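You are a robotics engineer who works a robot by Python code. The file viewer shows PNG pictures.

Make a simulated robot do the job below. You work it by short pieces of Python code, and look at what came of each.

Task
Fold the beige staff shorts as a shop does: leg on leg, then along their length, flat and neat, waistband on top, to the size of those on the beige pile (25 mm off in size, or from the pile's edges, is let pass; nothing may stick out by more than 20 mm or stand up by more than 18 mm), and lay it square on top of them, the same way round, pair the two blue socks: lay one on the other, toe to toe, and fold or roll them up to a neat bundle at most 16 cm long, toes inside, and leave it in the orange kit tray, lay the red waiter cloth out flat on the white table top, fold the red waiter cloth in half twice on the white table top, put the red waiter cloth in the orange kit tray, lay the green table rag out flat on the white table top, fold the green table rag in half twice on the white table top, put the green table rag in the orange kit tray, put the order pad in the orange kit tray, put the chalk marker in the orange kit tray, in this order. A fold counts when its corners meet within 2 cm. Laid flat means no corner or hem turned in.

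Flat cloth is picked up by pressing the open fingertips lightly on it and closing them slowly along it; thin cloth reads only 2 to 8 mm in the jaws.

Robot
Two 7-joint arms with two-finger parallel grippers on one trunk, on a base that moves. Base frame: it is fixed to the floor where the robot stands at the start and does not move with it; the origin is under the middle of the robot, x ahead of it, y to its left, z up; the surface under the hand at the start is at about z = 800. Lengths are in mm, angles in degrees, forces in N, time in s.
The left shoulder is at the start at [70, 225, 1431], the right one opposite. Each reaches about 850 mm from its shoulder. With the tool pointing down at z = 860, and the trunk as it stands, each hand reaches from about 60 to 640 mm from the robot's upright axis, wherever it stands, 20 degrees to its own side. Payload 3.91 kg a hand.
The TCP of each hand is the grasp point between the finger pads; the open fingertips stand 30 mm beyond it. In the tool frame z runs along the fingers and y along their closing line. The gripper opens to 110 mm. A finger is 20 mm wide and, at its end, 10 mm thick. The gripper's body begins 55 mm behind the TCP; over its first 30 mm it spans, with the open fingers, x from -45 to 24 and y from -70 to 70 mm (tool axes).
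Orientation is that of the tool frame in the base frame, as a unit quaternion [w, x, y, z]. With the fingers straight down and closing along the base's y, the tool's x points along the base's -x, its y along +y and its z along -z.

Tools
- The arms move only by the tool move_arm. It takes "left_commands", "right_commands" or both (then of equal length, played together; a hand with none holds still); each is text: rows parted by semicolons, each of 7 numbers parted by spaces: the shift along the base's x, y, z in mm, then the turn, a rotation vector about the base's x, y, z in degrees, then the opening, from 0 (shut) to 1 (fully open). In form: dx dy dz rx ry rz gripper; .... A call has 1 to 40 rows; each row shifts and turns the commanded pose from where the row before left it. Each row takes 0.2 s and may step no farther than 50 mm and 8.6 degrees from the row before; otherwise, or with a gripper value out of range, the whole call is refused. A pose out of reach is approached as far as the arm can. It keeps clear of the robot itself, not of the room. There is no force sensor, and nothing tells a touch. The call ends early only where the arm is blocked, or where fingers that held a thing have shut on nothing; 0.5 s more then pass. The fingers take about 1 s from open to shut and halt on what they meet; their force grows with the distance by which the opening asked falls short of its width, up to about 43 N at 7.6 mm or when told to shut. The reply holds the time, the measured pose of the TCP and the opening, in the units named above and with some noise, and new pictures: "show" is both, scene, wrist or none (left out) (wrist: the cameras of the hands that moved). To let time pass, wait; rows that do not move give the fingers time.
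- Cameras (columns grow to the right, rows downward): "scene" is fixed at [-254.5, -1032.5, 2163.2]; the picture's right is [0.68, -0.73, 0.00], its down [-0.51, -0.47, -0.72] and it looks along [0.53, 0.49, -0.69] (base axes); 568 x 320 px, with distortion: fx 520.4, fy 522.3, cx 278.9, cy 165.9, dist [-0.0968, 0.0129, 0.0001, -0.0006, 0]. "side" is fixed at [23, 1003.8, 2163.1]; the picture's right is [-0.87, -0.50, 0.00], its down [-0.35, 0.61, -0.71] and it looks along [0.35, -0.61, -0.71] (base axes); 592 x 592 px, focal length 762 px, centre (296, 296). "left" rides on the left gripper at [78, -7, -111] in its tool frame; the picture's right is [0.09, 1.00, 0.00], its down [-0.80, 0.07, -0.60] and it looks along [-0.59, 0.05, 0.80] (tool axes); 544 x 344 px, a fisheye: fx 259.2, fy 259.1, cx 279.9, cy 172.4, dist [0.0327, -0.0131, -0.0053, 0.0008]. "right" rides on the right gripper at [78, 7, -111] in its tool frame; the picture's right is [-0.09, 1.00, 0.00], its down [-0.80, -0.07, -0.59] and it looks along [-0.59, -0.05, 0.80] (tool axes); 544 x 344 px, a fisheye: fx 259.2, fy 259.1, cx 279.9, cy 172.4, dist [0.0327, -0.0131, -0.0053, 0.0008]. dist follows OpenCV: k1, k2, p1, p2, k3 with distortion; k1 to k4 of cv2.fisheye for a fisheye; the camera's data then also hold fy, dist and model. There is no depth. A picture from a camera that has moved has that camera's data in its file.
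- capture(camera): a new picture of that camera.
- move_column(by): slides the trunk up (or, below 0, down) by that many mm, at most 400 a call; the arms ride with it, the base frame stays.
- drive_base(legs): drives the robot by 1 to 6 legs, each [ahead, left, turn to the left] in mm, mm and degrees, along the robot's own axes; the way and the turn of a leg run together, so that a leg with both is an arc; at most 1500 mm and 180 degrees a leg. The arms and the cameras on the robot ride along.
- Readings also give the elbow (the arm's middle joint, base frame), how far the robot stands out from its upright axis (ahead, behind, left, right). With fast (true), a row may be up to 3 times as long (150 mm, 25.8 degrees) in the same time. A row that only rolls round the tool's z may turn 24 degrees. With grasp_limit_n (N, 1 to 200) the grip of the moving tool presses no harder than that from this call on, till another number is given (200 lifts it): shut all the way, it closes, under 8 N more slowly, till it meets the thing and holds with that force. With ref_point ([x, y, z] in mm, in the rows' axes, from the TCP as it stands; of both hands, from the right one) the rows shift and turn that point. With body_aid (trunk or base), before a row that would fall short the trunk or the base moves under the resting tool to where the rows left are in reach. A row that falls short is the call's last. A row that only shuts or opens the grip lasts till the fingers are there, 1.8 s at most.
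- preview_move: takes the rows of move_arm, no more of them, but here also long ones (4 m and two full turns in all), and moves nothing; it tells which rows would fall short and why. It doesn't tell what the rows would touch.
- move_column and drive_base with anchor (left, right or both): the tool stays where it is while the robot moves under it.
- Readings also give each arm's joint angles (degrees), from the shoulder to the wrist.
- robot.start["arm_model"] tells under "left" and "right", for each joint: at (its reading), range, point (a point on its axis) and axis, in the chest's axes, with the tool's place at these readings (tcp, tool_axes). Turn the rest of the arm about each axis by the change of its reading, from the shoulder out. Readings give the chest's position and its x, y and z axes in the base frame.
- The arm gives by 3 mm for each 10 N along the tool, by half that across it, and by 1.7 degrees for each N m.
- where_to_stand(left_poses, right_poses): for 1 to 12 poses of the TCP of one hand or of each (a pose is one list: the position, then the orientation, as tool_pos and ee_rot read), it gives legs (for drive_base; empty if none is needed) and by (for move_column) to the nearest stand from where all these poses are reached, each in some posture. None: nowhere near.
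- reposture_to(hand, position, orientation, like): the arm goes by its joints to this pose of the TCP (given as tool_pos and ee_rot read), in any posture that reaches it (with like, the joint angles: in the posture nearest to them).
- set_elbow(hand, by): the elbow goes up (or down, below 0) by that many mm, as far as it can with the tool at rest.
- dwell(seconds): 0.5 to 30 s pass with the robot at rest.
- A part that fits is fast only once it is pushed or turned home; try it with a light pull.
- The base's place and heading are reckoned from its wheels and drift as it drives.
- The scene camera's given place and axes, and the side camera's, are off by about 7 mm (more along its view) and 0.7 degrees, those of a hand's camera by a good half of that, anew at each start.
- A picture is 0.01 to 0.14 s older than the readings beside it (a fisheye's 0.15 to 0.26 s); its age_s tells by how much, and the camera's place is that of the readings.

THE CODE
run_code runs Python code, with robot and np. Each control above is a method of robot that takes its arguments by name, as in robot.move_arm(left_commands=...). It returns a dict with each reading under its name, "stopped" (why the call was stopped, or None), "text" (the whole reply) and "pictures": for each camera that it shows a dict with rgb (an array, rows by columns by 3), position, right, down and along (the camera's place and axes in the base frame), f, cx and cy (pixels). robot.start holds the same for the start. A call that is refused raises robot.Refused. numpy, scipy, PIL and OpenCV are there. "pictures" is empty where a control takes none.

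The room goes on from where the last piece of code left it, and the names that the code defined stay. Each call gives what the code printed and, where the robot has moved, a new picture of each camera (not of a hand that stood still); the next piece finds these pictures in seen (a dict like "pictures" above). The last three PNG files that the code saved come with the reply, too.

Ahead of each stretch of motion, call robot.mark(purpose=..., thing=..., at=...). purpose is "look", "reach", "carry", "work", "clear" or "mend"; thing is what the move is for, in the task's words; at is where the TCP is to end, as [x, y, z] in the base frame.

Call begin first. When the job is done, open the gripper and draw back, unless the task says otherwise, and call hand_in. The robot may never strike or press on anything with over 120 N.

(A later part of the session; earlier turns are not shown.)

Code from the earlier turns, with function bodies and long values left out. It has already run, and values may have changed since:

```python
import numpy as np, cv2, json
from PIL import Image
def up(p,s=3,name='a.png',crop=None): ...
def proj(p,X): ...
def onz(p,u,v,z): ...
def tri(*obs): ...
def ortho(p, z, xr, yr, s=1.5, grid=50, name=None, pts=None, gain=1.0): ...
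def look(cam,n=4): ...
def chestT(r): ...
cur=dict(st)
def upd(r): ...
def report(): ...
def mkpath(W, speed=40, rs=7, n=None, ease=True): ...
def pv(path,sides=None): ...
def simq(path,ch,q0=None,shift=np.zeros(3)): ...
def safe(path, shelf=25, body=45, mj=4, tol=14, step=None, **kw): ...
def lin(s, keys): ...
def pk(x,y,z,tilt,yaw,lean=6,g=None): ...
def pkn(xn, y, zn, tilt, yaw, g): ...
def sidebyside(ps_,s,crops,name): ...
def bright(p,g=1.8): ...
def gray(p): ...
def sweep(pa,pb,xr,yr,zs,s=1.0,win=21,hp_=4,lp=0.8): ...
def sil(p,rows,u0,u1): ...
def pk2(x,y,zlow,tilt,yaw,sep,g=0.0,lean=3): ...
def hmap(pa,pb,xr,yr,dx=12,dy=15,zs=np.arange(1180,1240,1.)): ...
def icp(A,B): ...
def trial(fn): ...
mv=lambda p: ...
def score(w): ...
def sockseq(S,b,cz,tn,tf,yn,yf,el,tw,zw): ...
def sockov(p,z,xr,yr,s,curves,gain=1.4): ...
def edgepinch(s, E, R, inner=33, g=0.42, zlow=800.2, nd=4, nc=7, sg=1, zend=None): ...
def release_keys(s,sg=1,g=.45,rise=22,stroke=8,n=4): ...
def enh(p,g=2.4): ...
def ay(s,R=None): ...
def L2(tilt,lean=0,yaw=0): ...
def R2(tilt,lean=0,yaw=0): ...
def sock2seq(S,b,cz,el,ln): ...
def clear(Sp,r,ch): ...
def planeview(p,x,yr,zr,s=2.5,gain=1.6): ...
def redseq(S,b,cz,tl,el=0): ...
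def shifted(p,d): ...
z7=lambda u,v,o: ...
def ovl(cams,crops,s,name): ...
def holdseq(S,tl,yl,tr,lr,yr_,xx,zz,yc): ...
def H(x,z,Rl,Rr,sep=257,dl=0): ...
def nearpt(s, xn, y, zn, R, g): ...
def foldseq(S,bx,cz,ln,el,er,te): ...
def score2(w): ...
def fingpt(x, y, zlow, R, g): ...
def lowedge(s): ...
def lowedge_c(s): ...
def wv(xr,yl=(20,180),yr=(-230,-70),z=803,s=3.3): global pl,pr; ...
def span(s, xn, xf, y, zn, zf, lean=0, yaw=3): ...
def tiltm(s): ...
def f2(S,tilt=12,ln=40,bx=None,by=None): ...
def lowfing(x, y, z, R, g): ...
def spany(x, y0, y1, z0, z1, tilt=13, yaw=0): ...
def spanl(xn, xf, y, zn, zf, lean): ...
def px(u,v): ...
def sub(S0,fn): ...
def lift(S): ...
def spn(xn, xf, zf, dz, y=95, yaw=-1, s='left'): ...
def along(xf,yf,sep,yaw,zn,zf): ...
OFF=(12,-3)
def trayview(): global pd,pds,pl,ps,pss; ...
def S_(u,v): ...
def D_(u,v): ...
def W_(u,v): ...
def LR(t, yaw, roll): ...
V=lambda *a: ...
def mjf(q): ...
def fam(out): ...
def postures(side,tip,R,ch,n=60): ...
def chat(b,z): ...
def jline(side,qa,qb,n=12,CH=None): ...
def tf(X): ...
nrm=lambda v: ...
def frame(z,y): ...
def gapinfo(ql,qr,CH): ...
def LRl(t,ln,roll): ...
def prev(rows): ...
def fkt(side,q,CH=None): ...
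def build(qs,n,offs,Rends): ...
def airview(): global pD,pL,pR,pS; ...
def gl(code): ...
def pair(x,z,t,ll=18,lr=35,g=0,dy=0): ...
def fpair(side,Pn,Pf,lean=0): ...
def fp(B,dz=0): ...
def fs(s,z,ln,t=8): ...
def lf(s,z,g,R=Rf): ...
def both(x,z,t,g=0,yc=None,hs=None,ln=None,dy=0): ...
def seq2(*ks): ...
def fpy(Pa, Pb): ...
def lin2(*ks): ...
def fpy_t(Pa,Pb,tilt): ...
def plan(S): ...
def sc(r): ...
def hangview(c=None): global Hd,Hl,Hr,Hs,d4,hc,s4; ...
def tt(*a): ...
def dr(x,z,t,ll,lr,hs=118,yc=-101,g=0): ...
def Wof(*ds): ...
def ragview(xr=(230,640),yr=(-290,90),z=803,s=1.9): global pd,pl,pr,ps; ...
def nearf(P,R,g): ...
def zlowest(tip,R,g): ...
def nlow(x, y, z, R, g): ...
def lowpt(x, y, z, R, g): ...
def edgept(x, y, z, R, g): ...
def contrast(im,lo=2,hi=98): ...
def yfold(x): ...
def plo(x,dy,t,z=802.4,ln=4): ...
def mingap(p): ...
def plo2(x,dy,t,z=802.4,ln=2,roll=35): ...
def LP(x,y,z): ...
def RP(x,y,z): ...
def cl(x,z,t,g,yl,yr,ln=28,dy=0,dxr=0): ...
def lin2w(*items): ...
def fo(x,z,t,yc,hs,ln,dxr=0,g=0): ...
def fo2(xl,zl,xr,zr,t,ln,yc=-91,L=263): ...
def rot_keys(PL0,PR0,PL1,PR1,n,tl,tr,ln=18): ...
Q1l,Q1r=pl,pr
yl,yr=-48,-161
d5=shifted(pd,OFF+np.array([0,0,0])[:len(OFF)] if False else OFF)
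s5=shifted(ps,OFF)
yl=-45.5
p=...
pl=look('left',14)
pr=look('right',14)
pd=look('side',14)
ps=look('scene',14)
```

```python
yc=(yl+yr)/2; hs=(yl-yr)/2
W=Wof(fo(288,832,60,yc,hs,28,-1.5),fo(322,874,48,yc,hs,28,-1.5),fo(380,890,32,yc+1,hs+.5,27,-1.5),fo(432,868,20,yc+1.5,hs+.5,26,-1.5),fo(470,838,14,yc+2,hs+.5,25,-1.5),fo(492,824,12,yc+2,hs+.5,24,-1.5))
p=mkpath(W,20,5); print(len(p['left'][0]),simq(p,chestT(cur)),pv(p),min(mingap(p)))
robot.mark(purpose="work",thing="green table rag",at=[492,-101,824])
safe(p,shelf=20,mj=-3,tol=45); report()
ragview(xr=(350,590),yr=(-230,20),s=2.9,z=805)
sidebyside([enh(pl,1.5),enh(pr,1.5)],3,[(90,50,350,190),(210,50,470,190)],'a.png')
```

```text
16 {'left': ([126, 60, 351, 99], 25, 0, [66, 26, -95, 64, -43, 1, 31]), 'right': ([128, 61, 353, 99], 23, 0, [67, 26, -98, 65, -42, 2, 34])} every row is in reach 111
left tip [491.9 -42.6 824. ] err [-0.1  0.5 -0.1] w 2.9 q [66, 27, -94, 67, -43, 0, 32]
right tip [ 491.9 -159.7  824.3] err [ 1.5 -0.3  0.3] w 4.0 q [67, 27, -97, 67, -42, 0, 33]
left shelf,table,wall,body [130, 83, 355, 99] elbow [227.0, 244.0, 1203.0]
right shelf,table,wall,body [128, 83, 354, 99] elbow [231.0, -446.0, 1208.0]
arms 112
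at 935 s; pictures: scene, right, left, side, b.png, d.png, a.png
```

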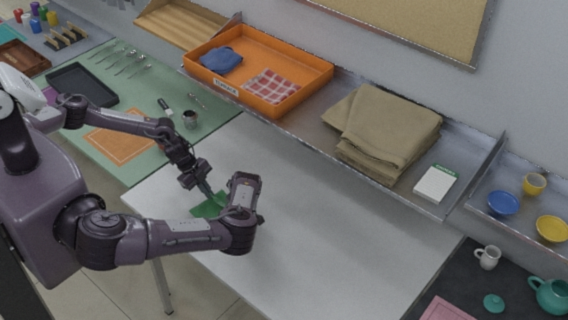

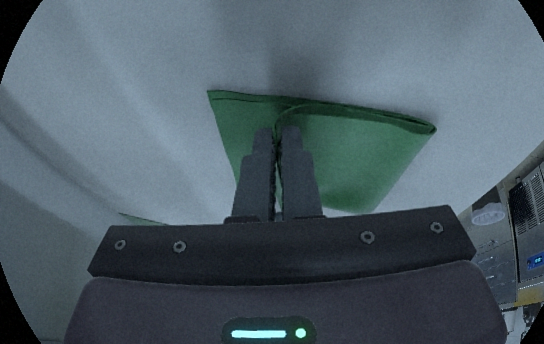

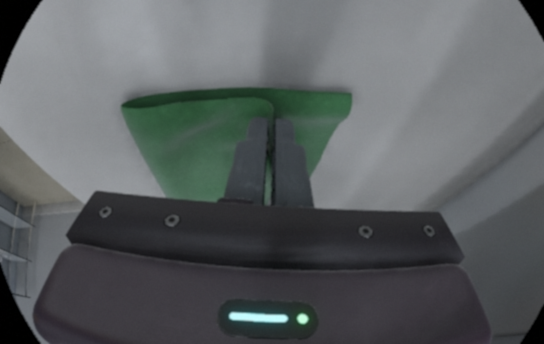

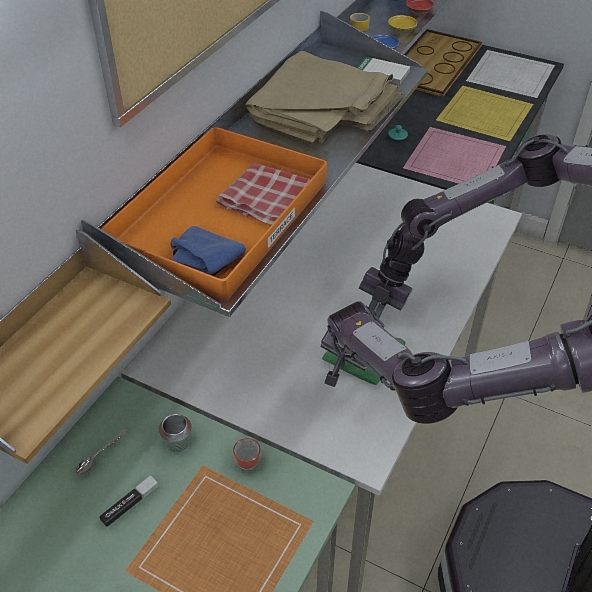

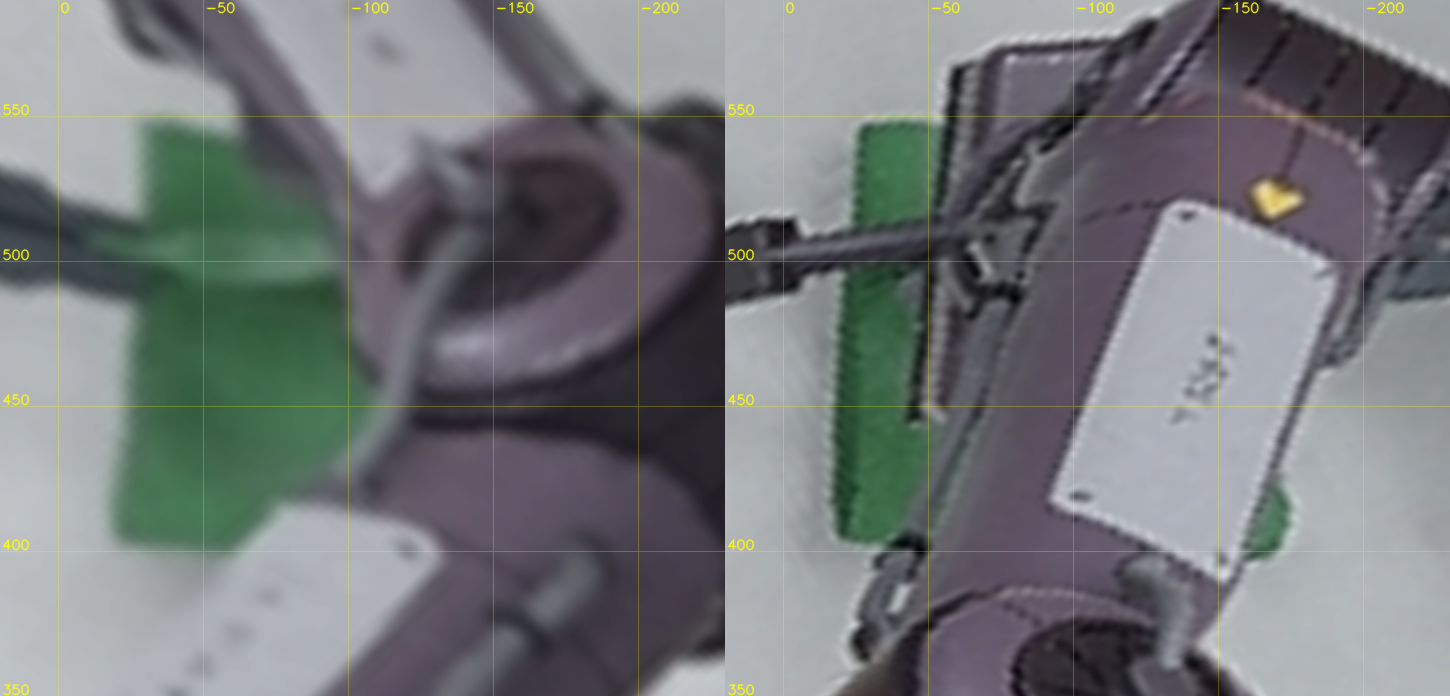

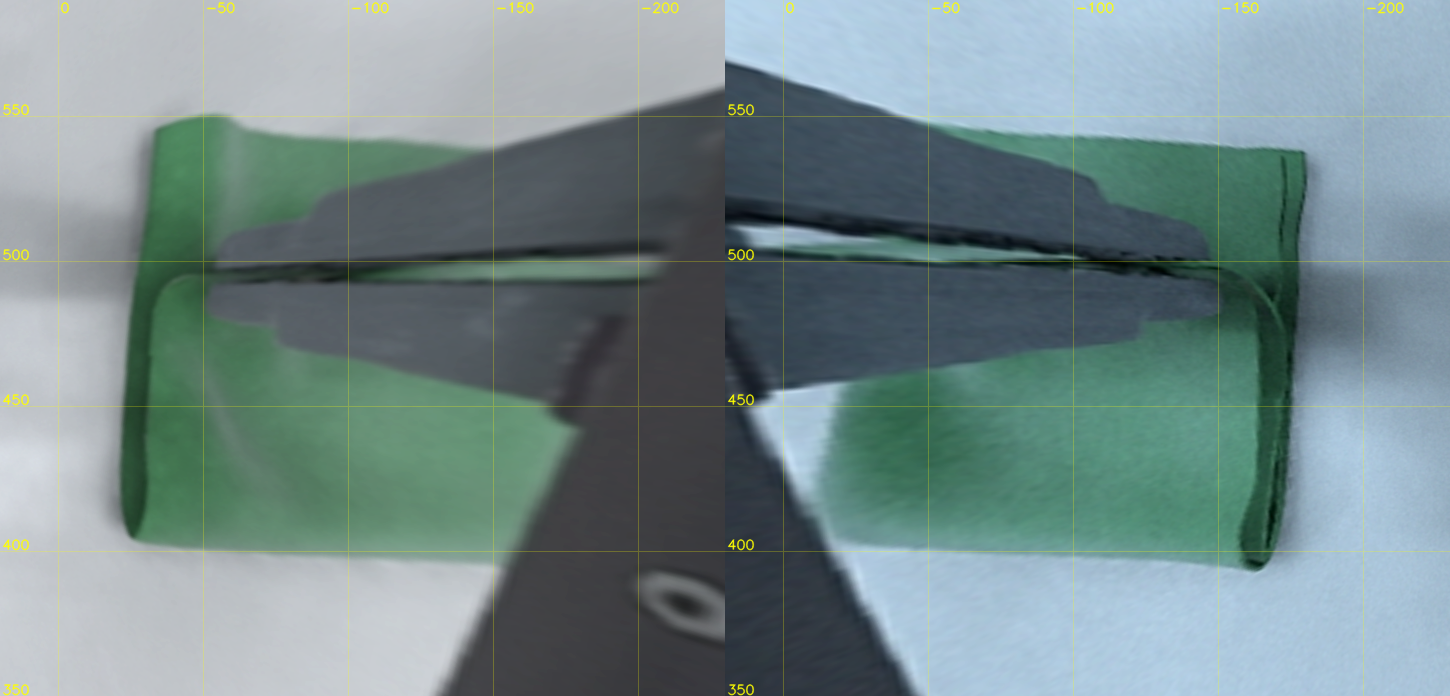

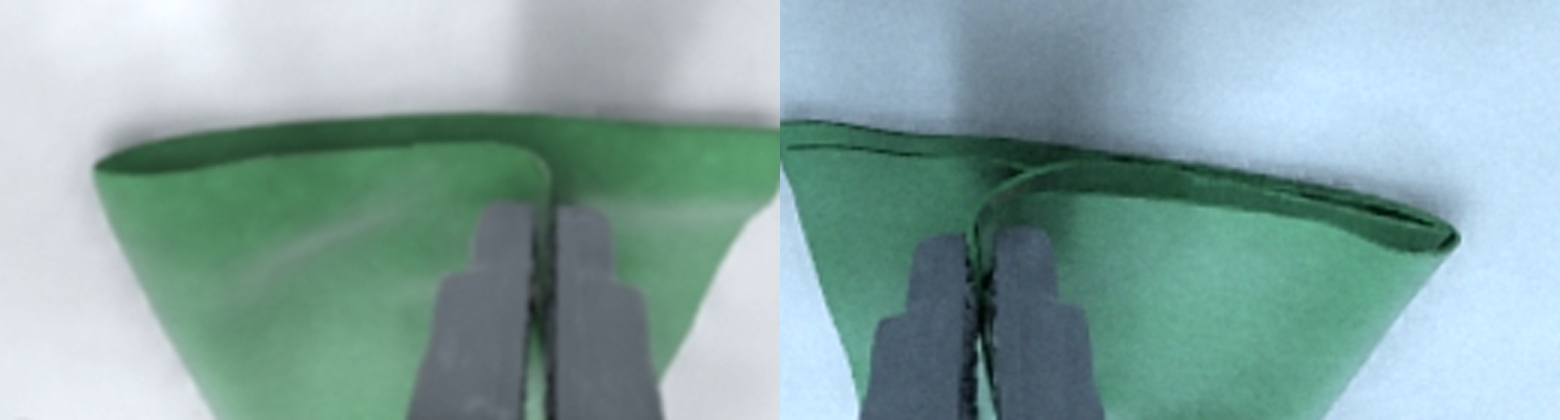

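```python
K={}
for s,x,y,F,dy,zs,bk in (('left',506,-45,L2,0,808.5,2),('right',501,-164,R2,-5,806.5,7)):
    g=.26; ln=24
    K[s]=[(V(x-5,y+1,819),F(12,ln),0,2),(V(x,y,816),F(13,ln),0,2),(*nlow(x-bk,y,zs+1.5,F(13,ln-4),g),3),(*nlow(x-bk+2,y+dy*.5,zs,F(14,ln-10),g),2),(*nlow(x+45,y+dy,zs,F(20,ln-14),g),7),(*nlow(x+50,y+dy,828,F(21,ln-12),g),2),(*nlow(x-5,y+dy,875,F(16,ln-6),g),3)]
p={**lin('left',K['left']),**lin('right',K['right'])}
print(simq(p,chestT(cur)),pv(p),min(mingap(p)))
robot.mark(purpose="work",thing="green table rag",at=[504,-104,816])
safe(p,shelf=20,mj=5,tol=45); report()
ragview(xr=(360,600),yr=(-230,20),s=2.9,z=807)
sidebyside([enh(pl,1.5),enh(pr,1.5)],3.2,[(110,10,350,190),(230,10,470,190)],'a.png')
```

```text
{'left': ([86, 71, 294, 99], 33, 0, [73, 26, -94, 71, -50, -8, 37]), 'right': ([90, 69, 299, 99], 35, 0, [74, 29, -96, 74, -49, -7, 38])} every row is in reach 64
left tip [514.8 -44.9 884.6] err [ 0.   0.1 -0.1] w 29.0 q [74, 27, -95, 73, -49, -8, 39]
right tip [ 511.4 -170.2  884.5] err [ 1.6 -1.  -0.2] w 28.6 q [74, 29, -97, 75, -48, -7, 39]
left shelf,table,wall,body [109, 99, 341, 99] elbow [241.0, 243.0, 1239.0]
right shelf,table,wall,body [112, 99, 345, 99] elbow [239.0, -456.0, 1243.0]
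arms 97
at 939 s; pictures: scene, right, left, side, b.png, d.png, a.png
```

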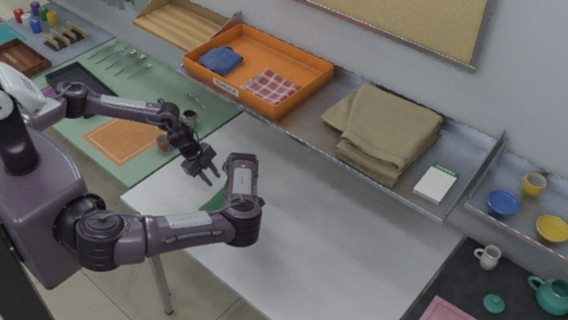

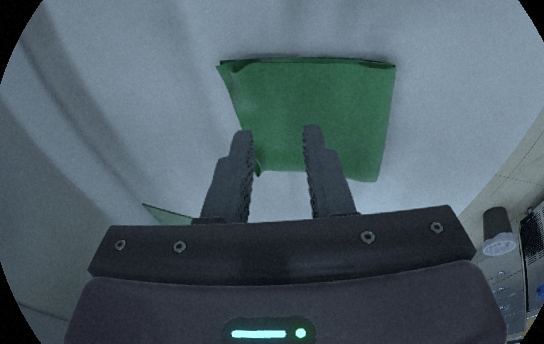

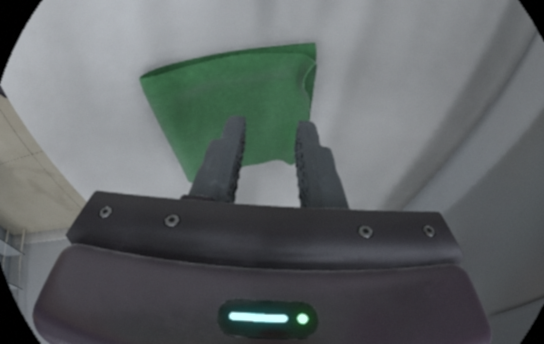

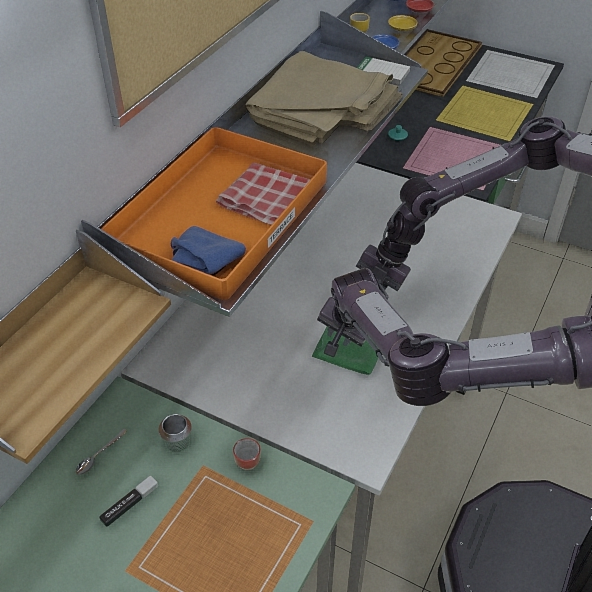

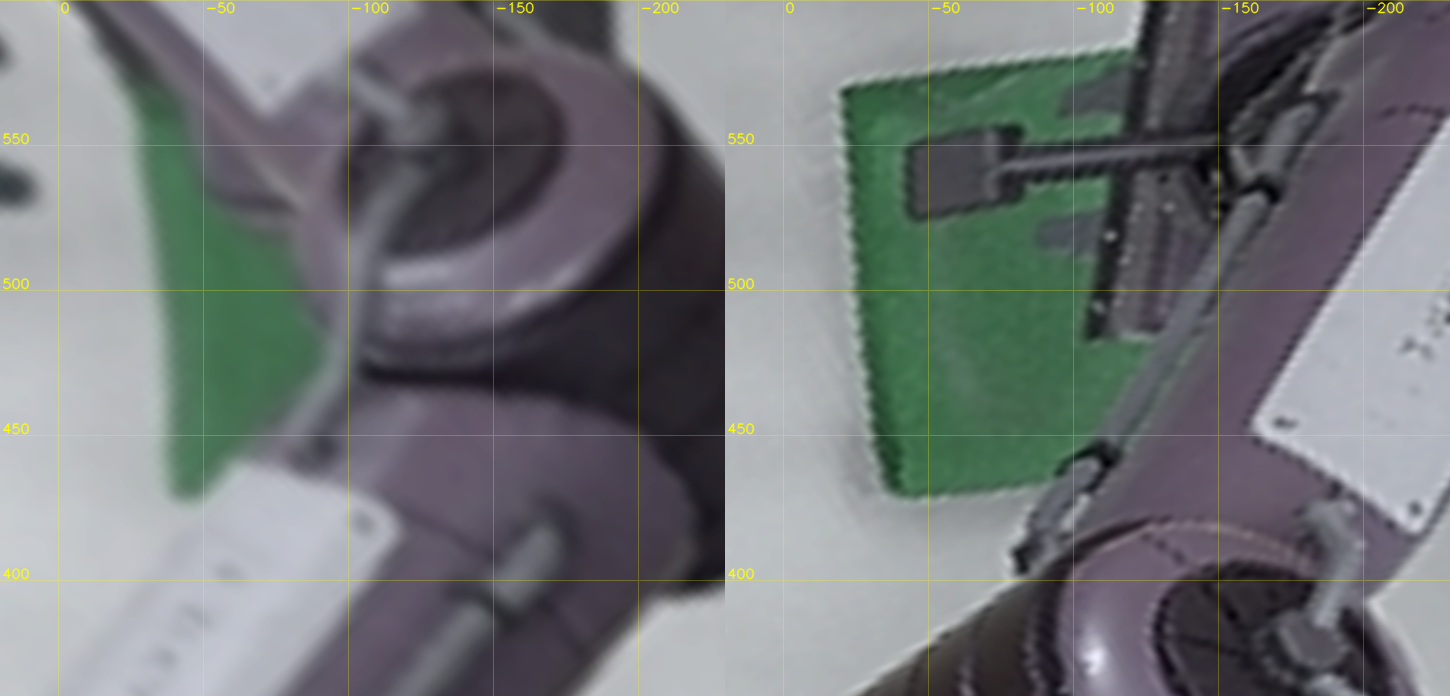

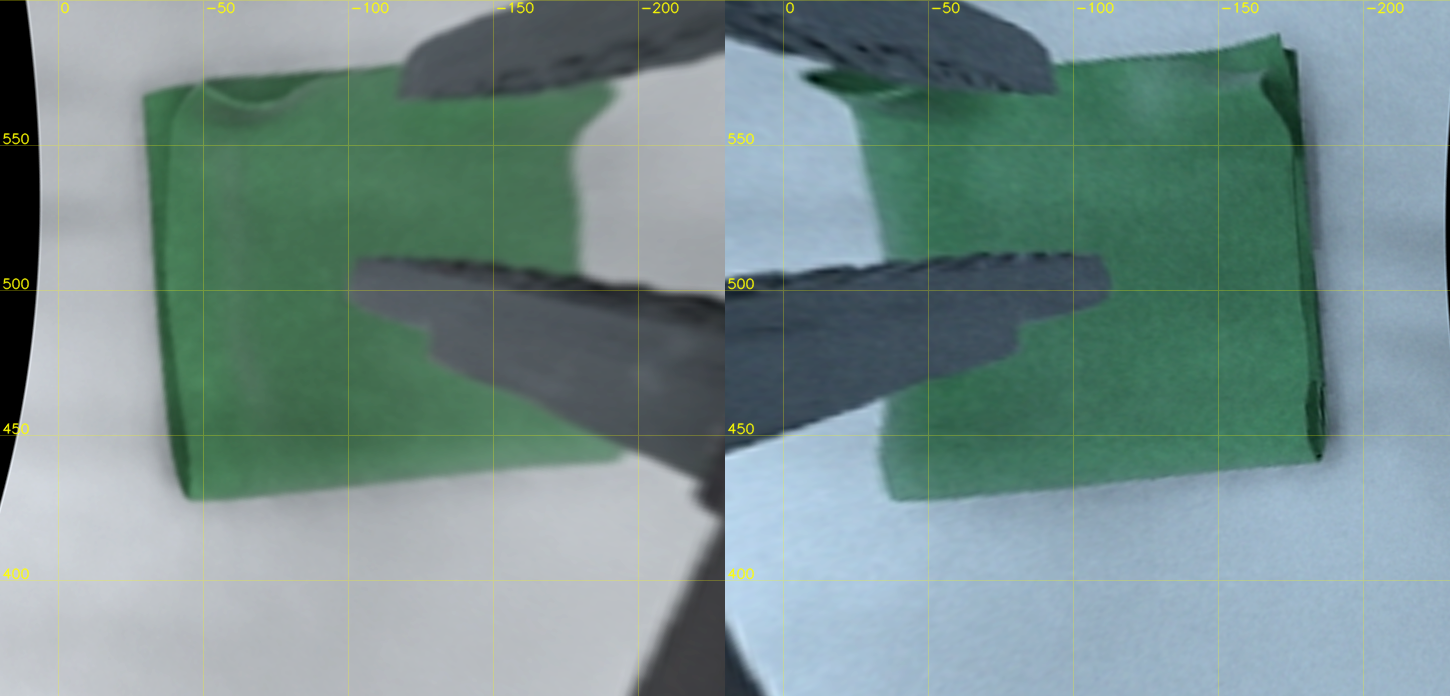

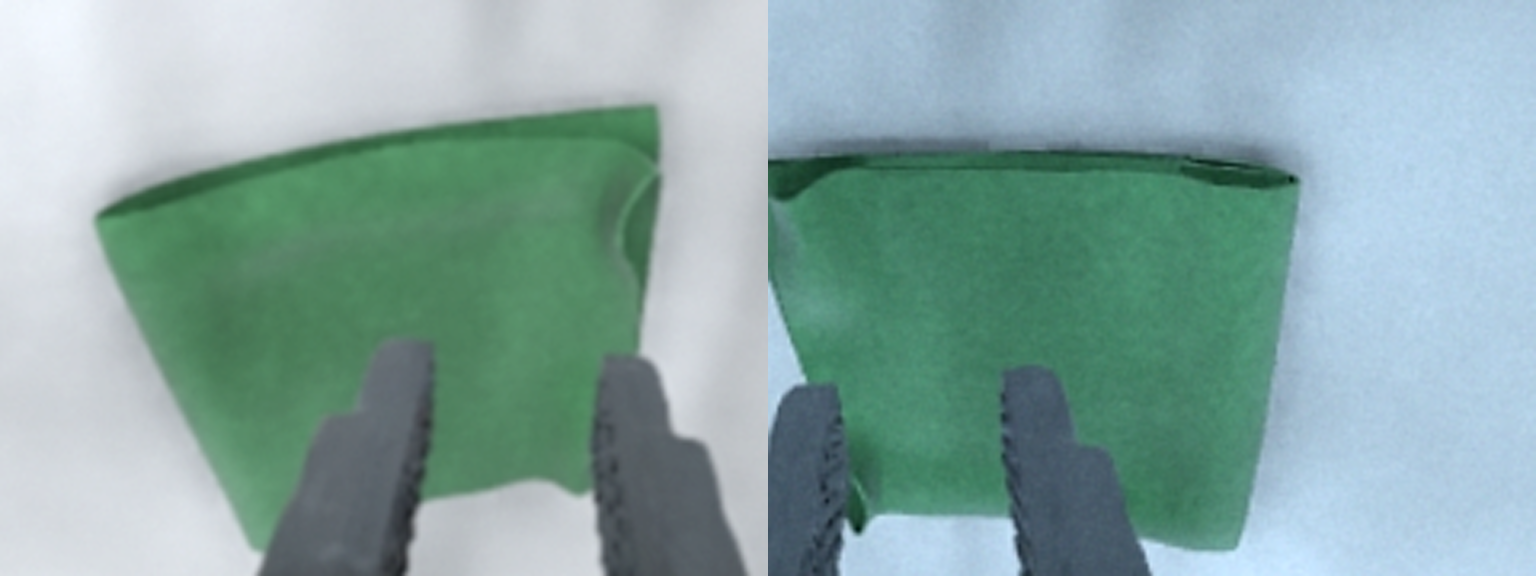

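```python
pl=look('left',12); pr=look('right',12)
sidebyside([enh(pl,1.7),enh(pr,1.8)],11,[(270,30,335,105),(205,45,270,120)],'a.png')
sidebyside([enh(pl,1.7),enh(pr,1.8)],14,[(265,140,315,180),(240,150,290,190)],'b.png')
```

```text
at 939 s; pictures: a.png, b.png
```

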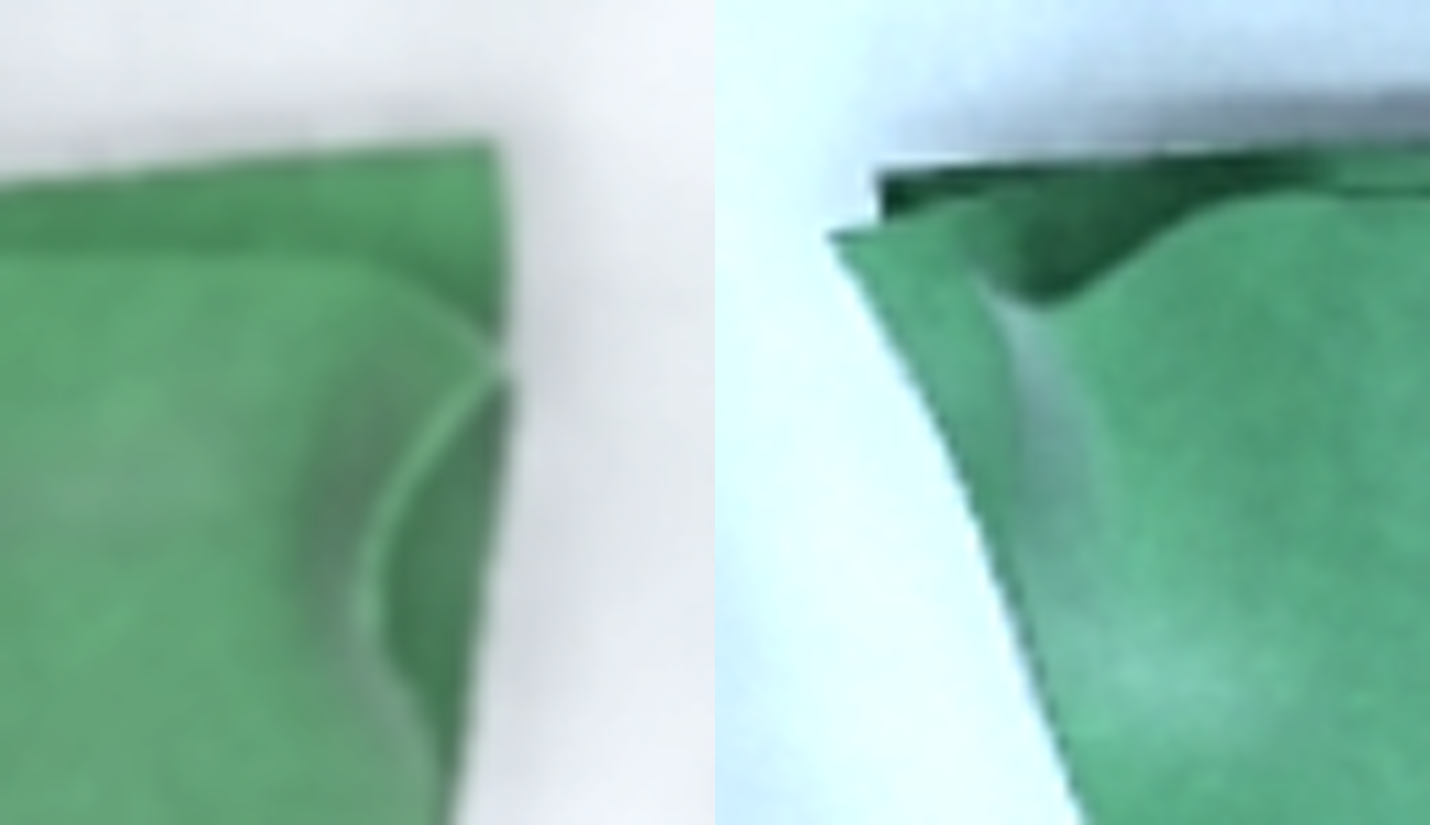

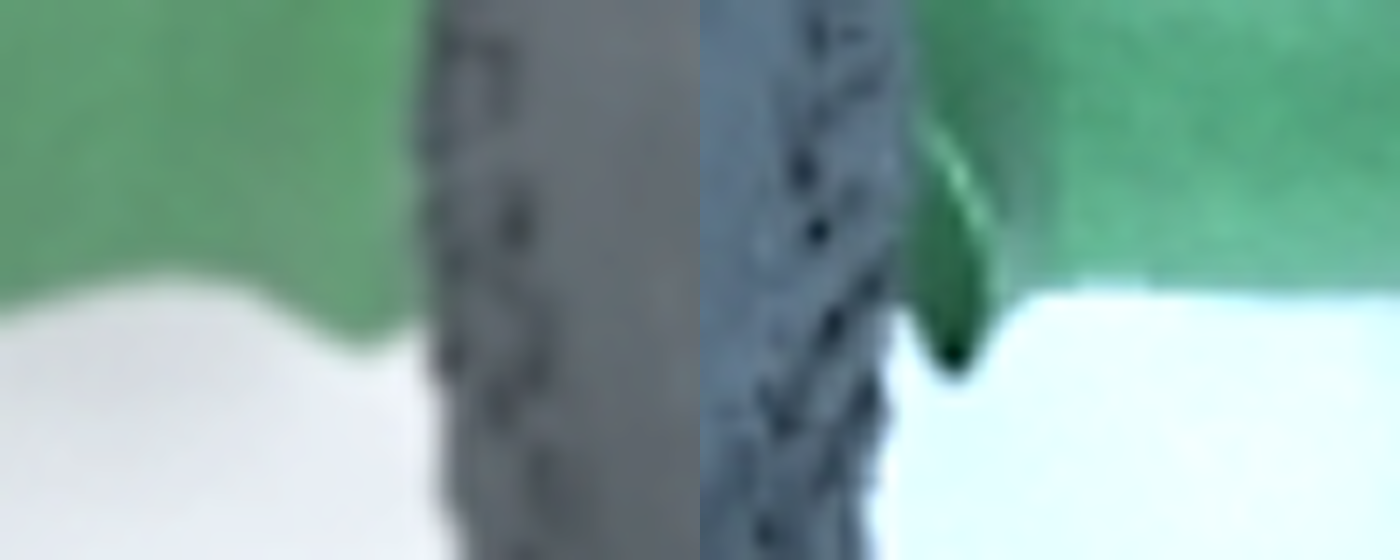

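```python
for ru in [(234.5,72.7),(229.5,70.5),(215.3,66.4)]:
    print(tri((pl,290.7,165.1),(pr,*ru)))
print('inner',onz(pr,215.3,66.4,807),'bottom',onz(pr,205+(878-715)/11,45+175/11,802))
print('left tip',tri((pl,270+503/11,30+362/11),(pr,240+(955-700)/14,150+378/14)),'bottom',onz(pl,270+495/11,30+143/11,804))
def cst(im,lo,hi): return np.clip((im[...,1].astype(float)-lo)/(hi-lo)*255,0,255).astype(np.uint8)
im=pr['rgb'][50:125,210:270]; print(np.percentile(im[...,1],[2,20,50,70]))
Image.fromarray(cv2.resize(cst(im,60,110),None,fx=13,fy=13,interpolation=cv2.INTER_CUBIC)).save('a.png')
```

```text
(array([ 562. , -173.9,  821.3]), [1.1, 1.1])
(array([ 564.2, -176. ,  820.7]), [2.9, 2.9])
(array([ 570.1, -180.9,  820.4]), [8.1, 8.1])
inner [ 588.23702829 -170.3462296   807.        ] bottom [ 585.39009466 -173.02795146  802.        ]
left tip (array([562. , -36.8, 826.7]), [0.0, 0.0]) bottom [569.1056504  -31.34178108 804.        ]
[ 46.  87.  97. 123.]
at 939 s; pictures: a.png
```

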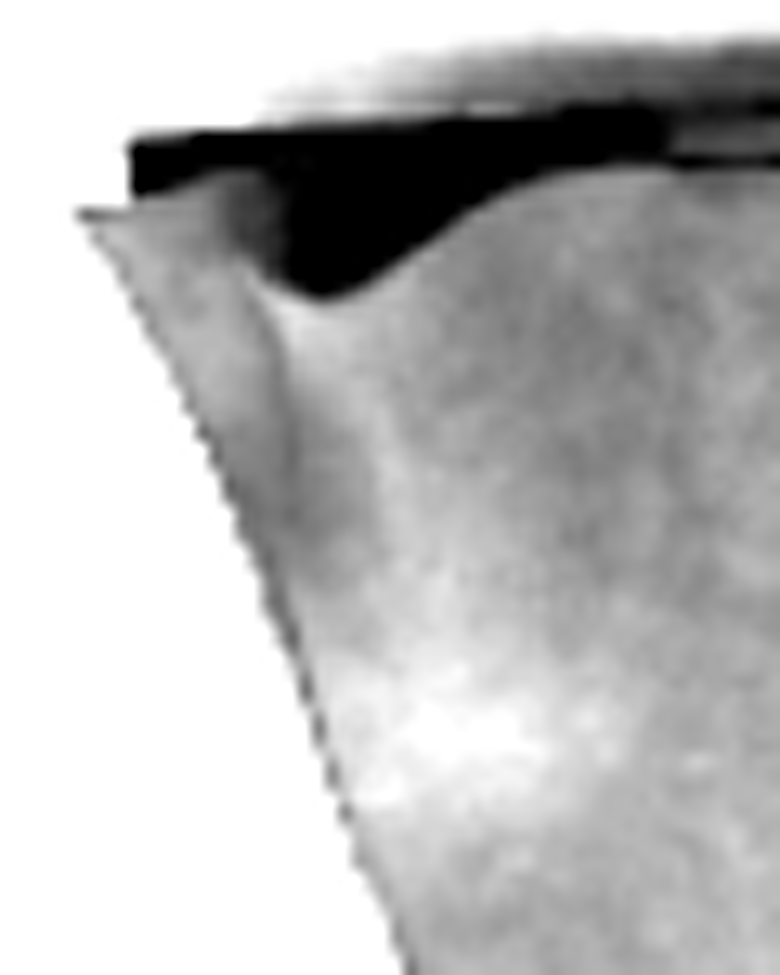

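```python
Rl=L2(22,9); Rr=R2(22,9); g=0
K={'left':[(*edgept(530,-52,850,Rl,g),3),(*edgept(546,-52,826,Rl,g),2),(*edgept(556,-52,812,Rl,g),3),(*edgept(561,-52,803.3,Rl,g),3),(*edgept(561,-52,803.3,Rl,g),7),(*edgept(562,-51,825,Rl,g),2),(*edgept(500,-45,868,L2(16,18),.1),3)],
   'right':[(*edgept(535,-162,850,Rr,g),3),(*edgept(548,-162,826,Rr,g),2),(*edgept(558,-162,813,Rr,g),3),(*edgept(568,-162,803,Rr,g),3),(*edgept(568,-162,803,Rr,g),7),(*edgept(569,-163,825,Rr,g),2),(*edgept(505,-170,868,R2(16,18),.1),3)]}
p={**lin('left',K['left']),**lin('right',K['right'])}
print(simq(p,chestT(cur)),pv(p),min(mingap(p)))
```

```text
{'left': ([89, 58, 295, 99], 31, 0, [73, 25, -96, 71, -48, -8, 39]), 'right': ([84, 58, 288, 99], 31, 0, [73, 26, -97, 71, -48, -6, 38])} every row is in reach 46
at 939 s; pictures: scene, side
```

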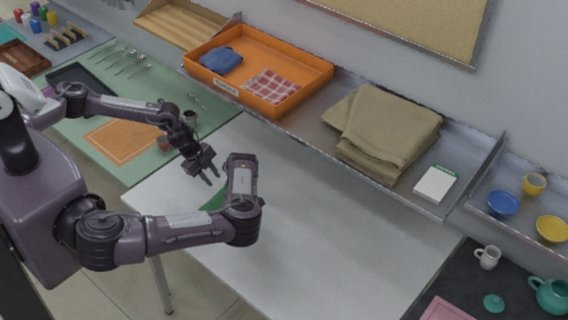

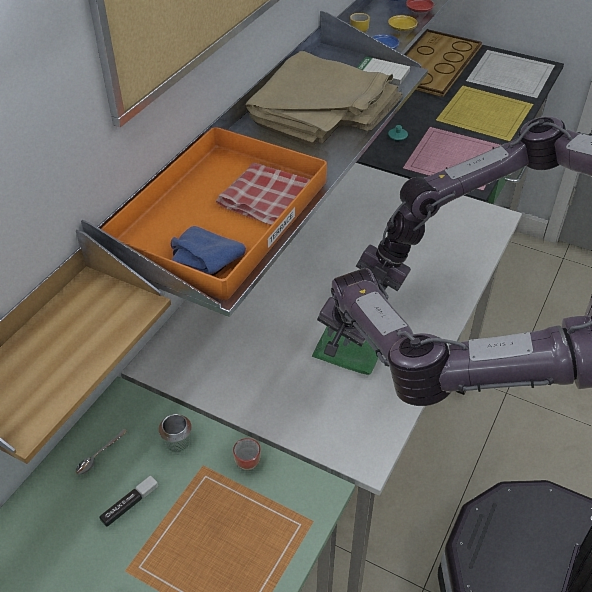

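```python
K['right']=[(*edgept(540,-162,850,Rr,g),3),(*edgept(555,-162,826,Rr,g),2),(*edgept(558,-162,813,Rr,g),3),(*edgept(564,-162,803,Rr,g),3),(*edgept(564,-162,803,Rr,g),7),(*edgept(565,-163,825,Rr,g),2),(*edgept(505,-170,868,R2(16,18),.1),3)]
p={**lin('left',K['left']),**lin('right',K['right'])}
robot.mark(purpose="work",thing="green table rag",at=[570,-107,807])
safe(p,shelf=20,mj=5,tol=45)
ragview(xr=(380,620),yr=(-230,20),s=2.9,z=807)
pl=look('left',8); pr=look('right',8)
sidebyside([enh(pl,1.6),enh(pr,1.7)],3.6,[(130,30,345,200),(195,40,410,210)],'a.png')
```

```text
left tip [509.7 -54.2 875.1] err [ 0.4  0.2 -0.2] w 11.3 q [72, 26, -95, 73, -48, -9, 39]
right tip [ 516.1 -161.   875.9] err [ 1.8 -0.4  0.6] w 10.9 q [74, 27, -97, 72, -48, -7, 38]
at 945 s; pictures: scene, right, left, side, b.png, d.png, a.png
```

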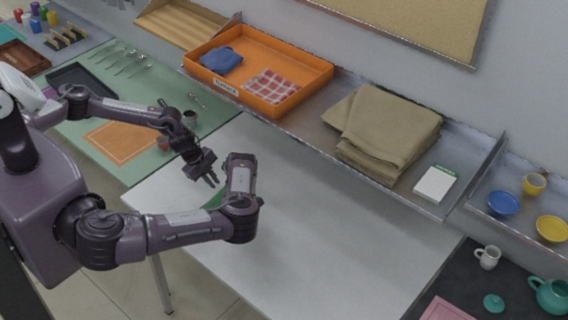

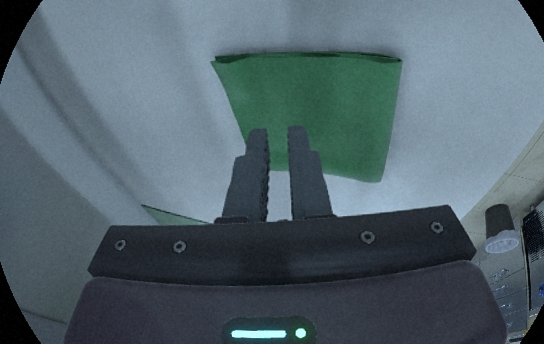

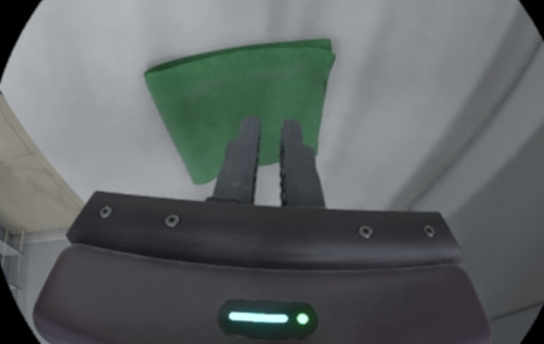

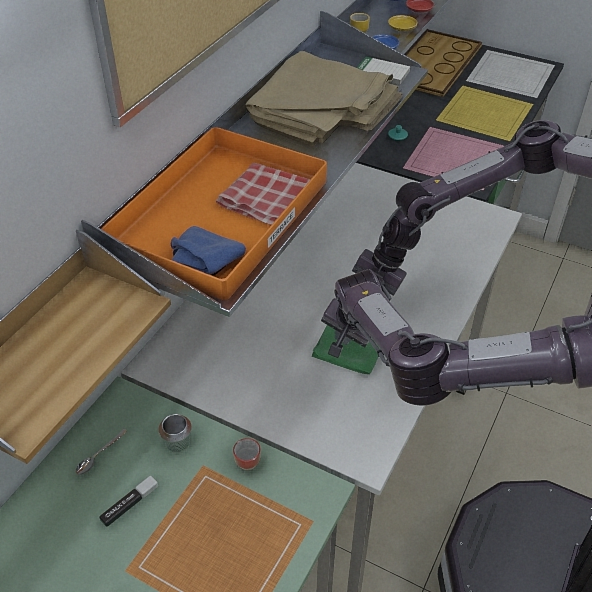

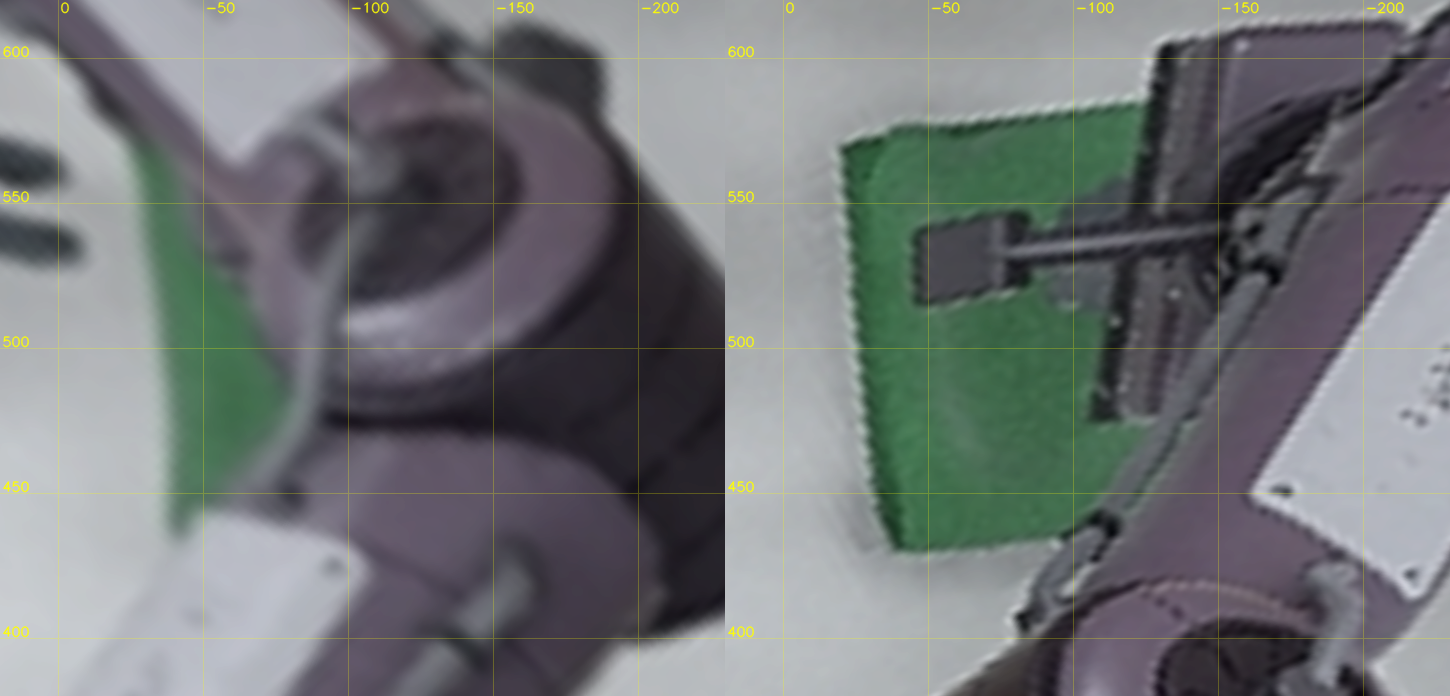

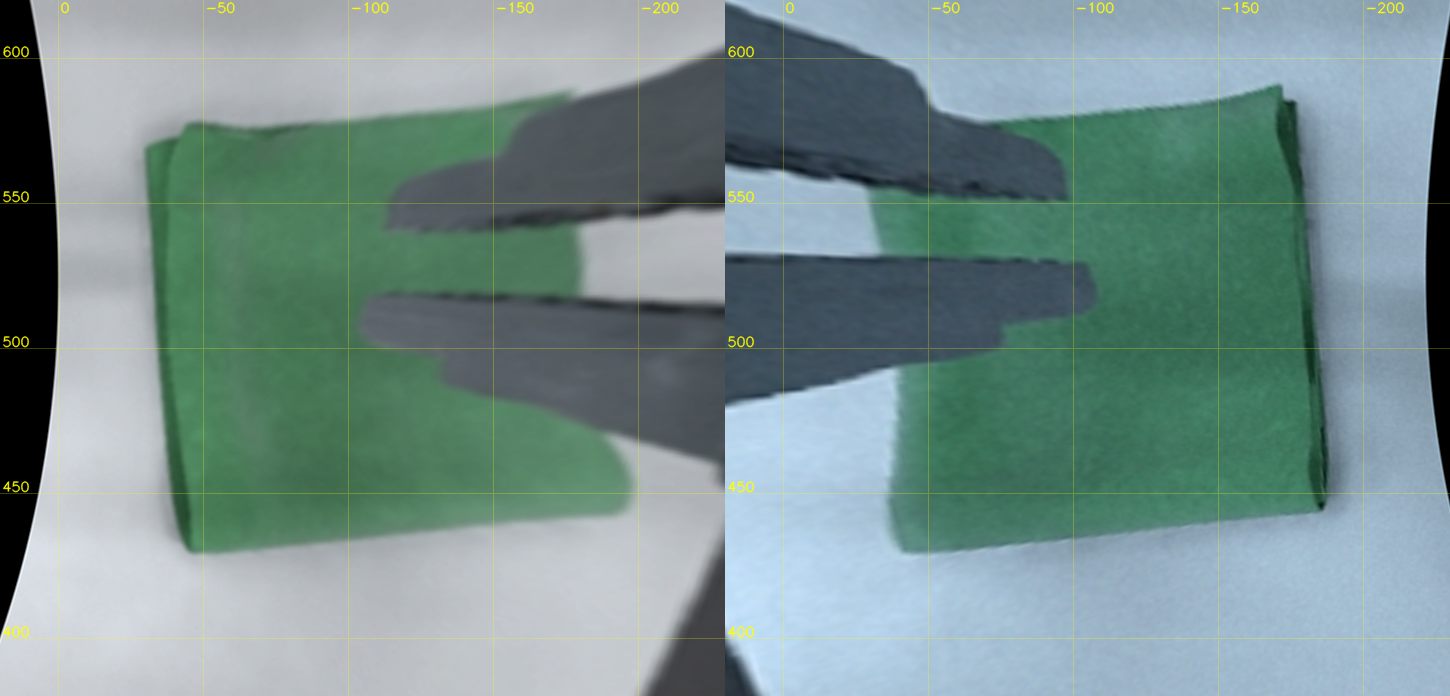

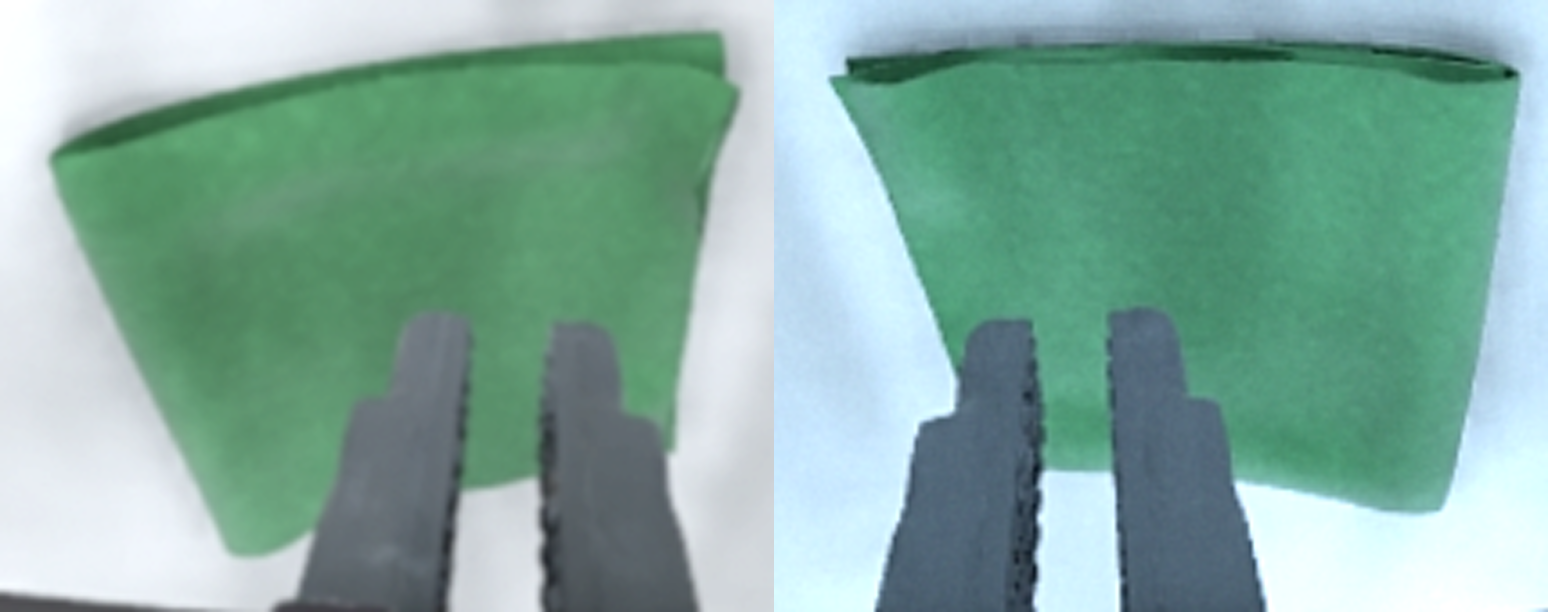

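```python
upd(robot.dwell(seconds=1))
g=.1; zp=802.6; ln=22
A0,B0,A1,B1=np.array([486.5,-58.8]),np.array([495.7,-158.4]),np.array([312.5,-51]),np.array([311,-151])
def sl(f,z,dy=0):
    t=12-4*f
    return {'left':lowpt(*(A0+(A1-A0)*f+[0,dy]),z,L2(t,ln),g),'right':lowpt(*(B0+(B1-B0)*f-[0,dy]),z,R2(t,ln),g)}
p=lin2w((sl(0,818),3),(sl(0,zp),2),(sl(0,zp),1),(sl(.06,zp),2),(sl(.94,zp),8),(sl(1,zp),2),(sl(1,zp),1),(sl(1,830,3),2),(sl(1,850,6),1))
print(simq(p,chestT(cur)),pv(p),min(mingap(p)))
robot.mark(purpose="carry",thing="green table rag",at=[326,-101,808])
safe(p,shelf=20,mj=5,tol=45)
ragview(xr=(220,460),yr=(-230,20),s=2.9,z=805)
sidebyside([enh(pl,1.6),enh(pr,1.7)],3.2,[(140,20,380,210),(175,20,415,210)],'a.png')
```

```text
{'left': ([114, 68, 343, 99], 36, 0, [64, 42, -96, 105, -47, -18, 49]), 'right': ([108, 68, 333, 99], 37, 0, [65, 42, -98, 105, -46, -18, 50])} every row is in reach 68
left tip [327.  -52.9 855.7] err [-0.5  1.3 -0.2] w 11.3 q [64, 43, -96, 106, -47, -19, 49]
right tip [ 327.  -149.6  855.8] err [ 1.1 -1.8 -0. ] w 10.9 q [65, 43, -97, 106, -46, -18, 50]
at 951 s; pictures: scene, right, left, side, b.png, d.png, a.png
```

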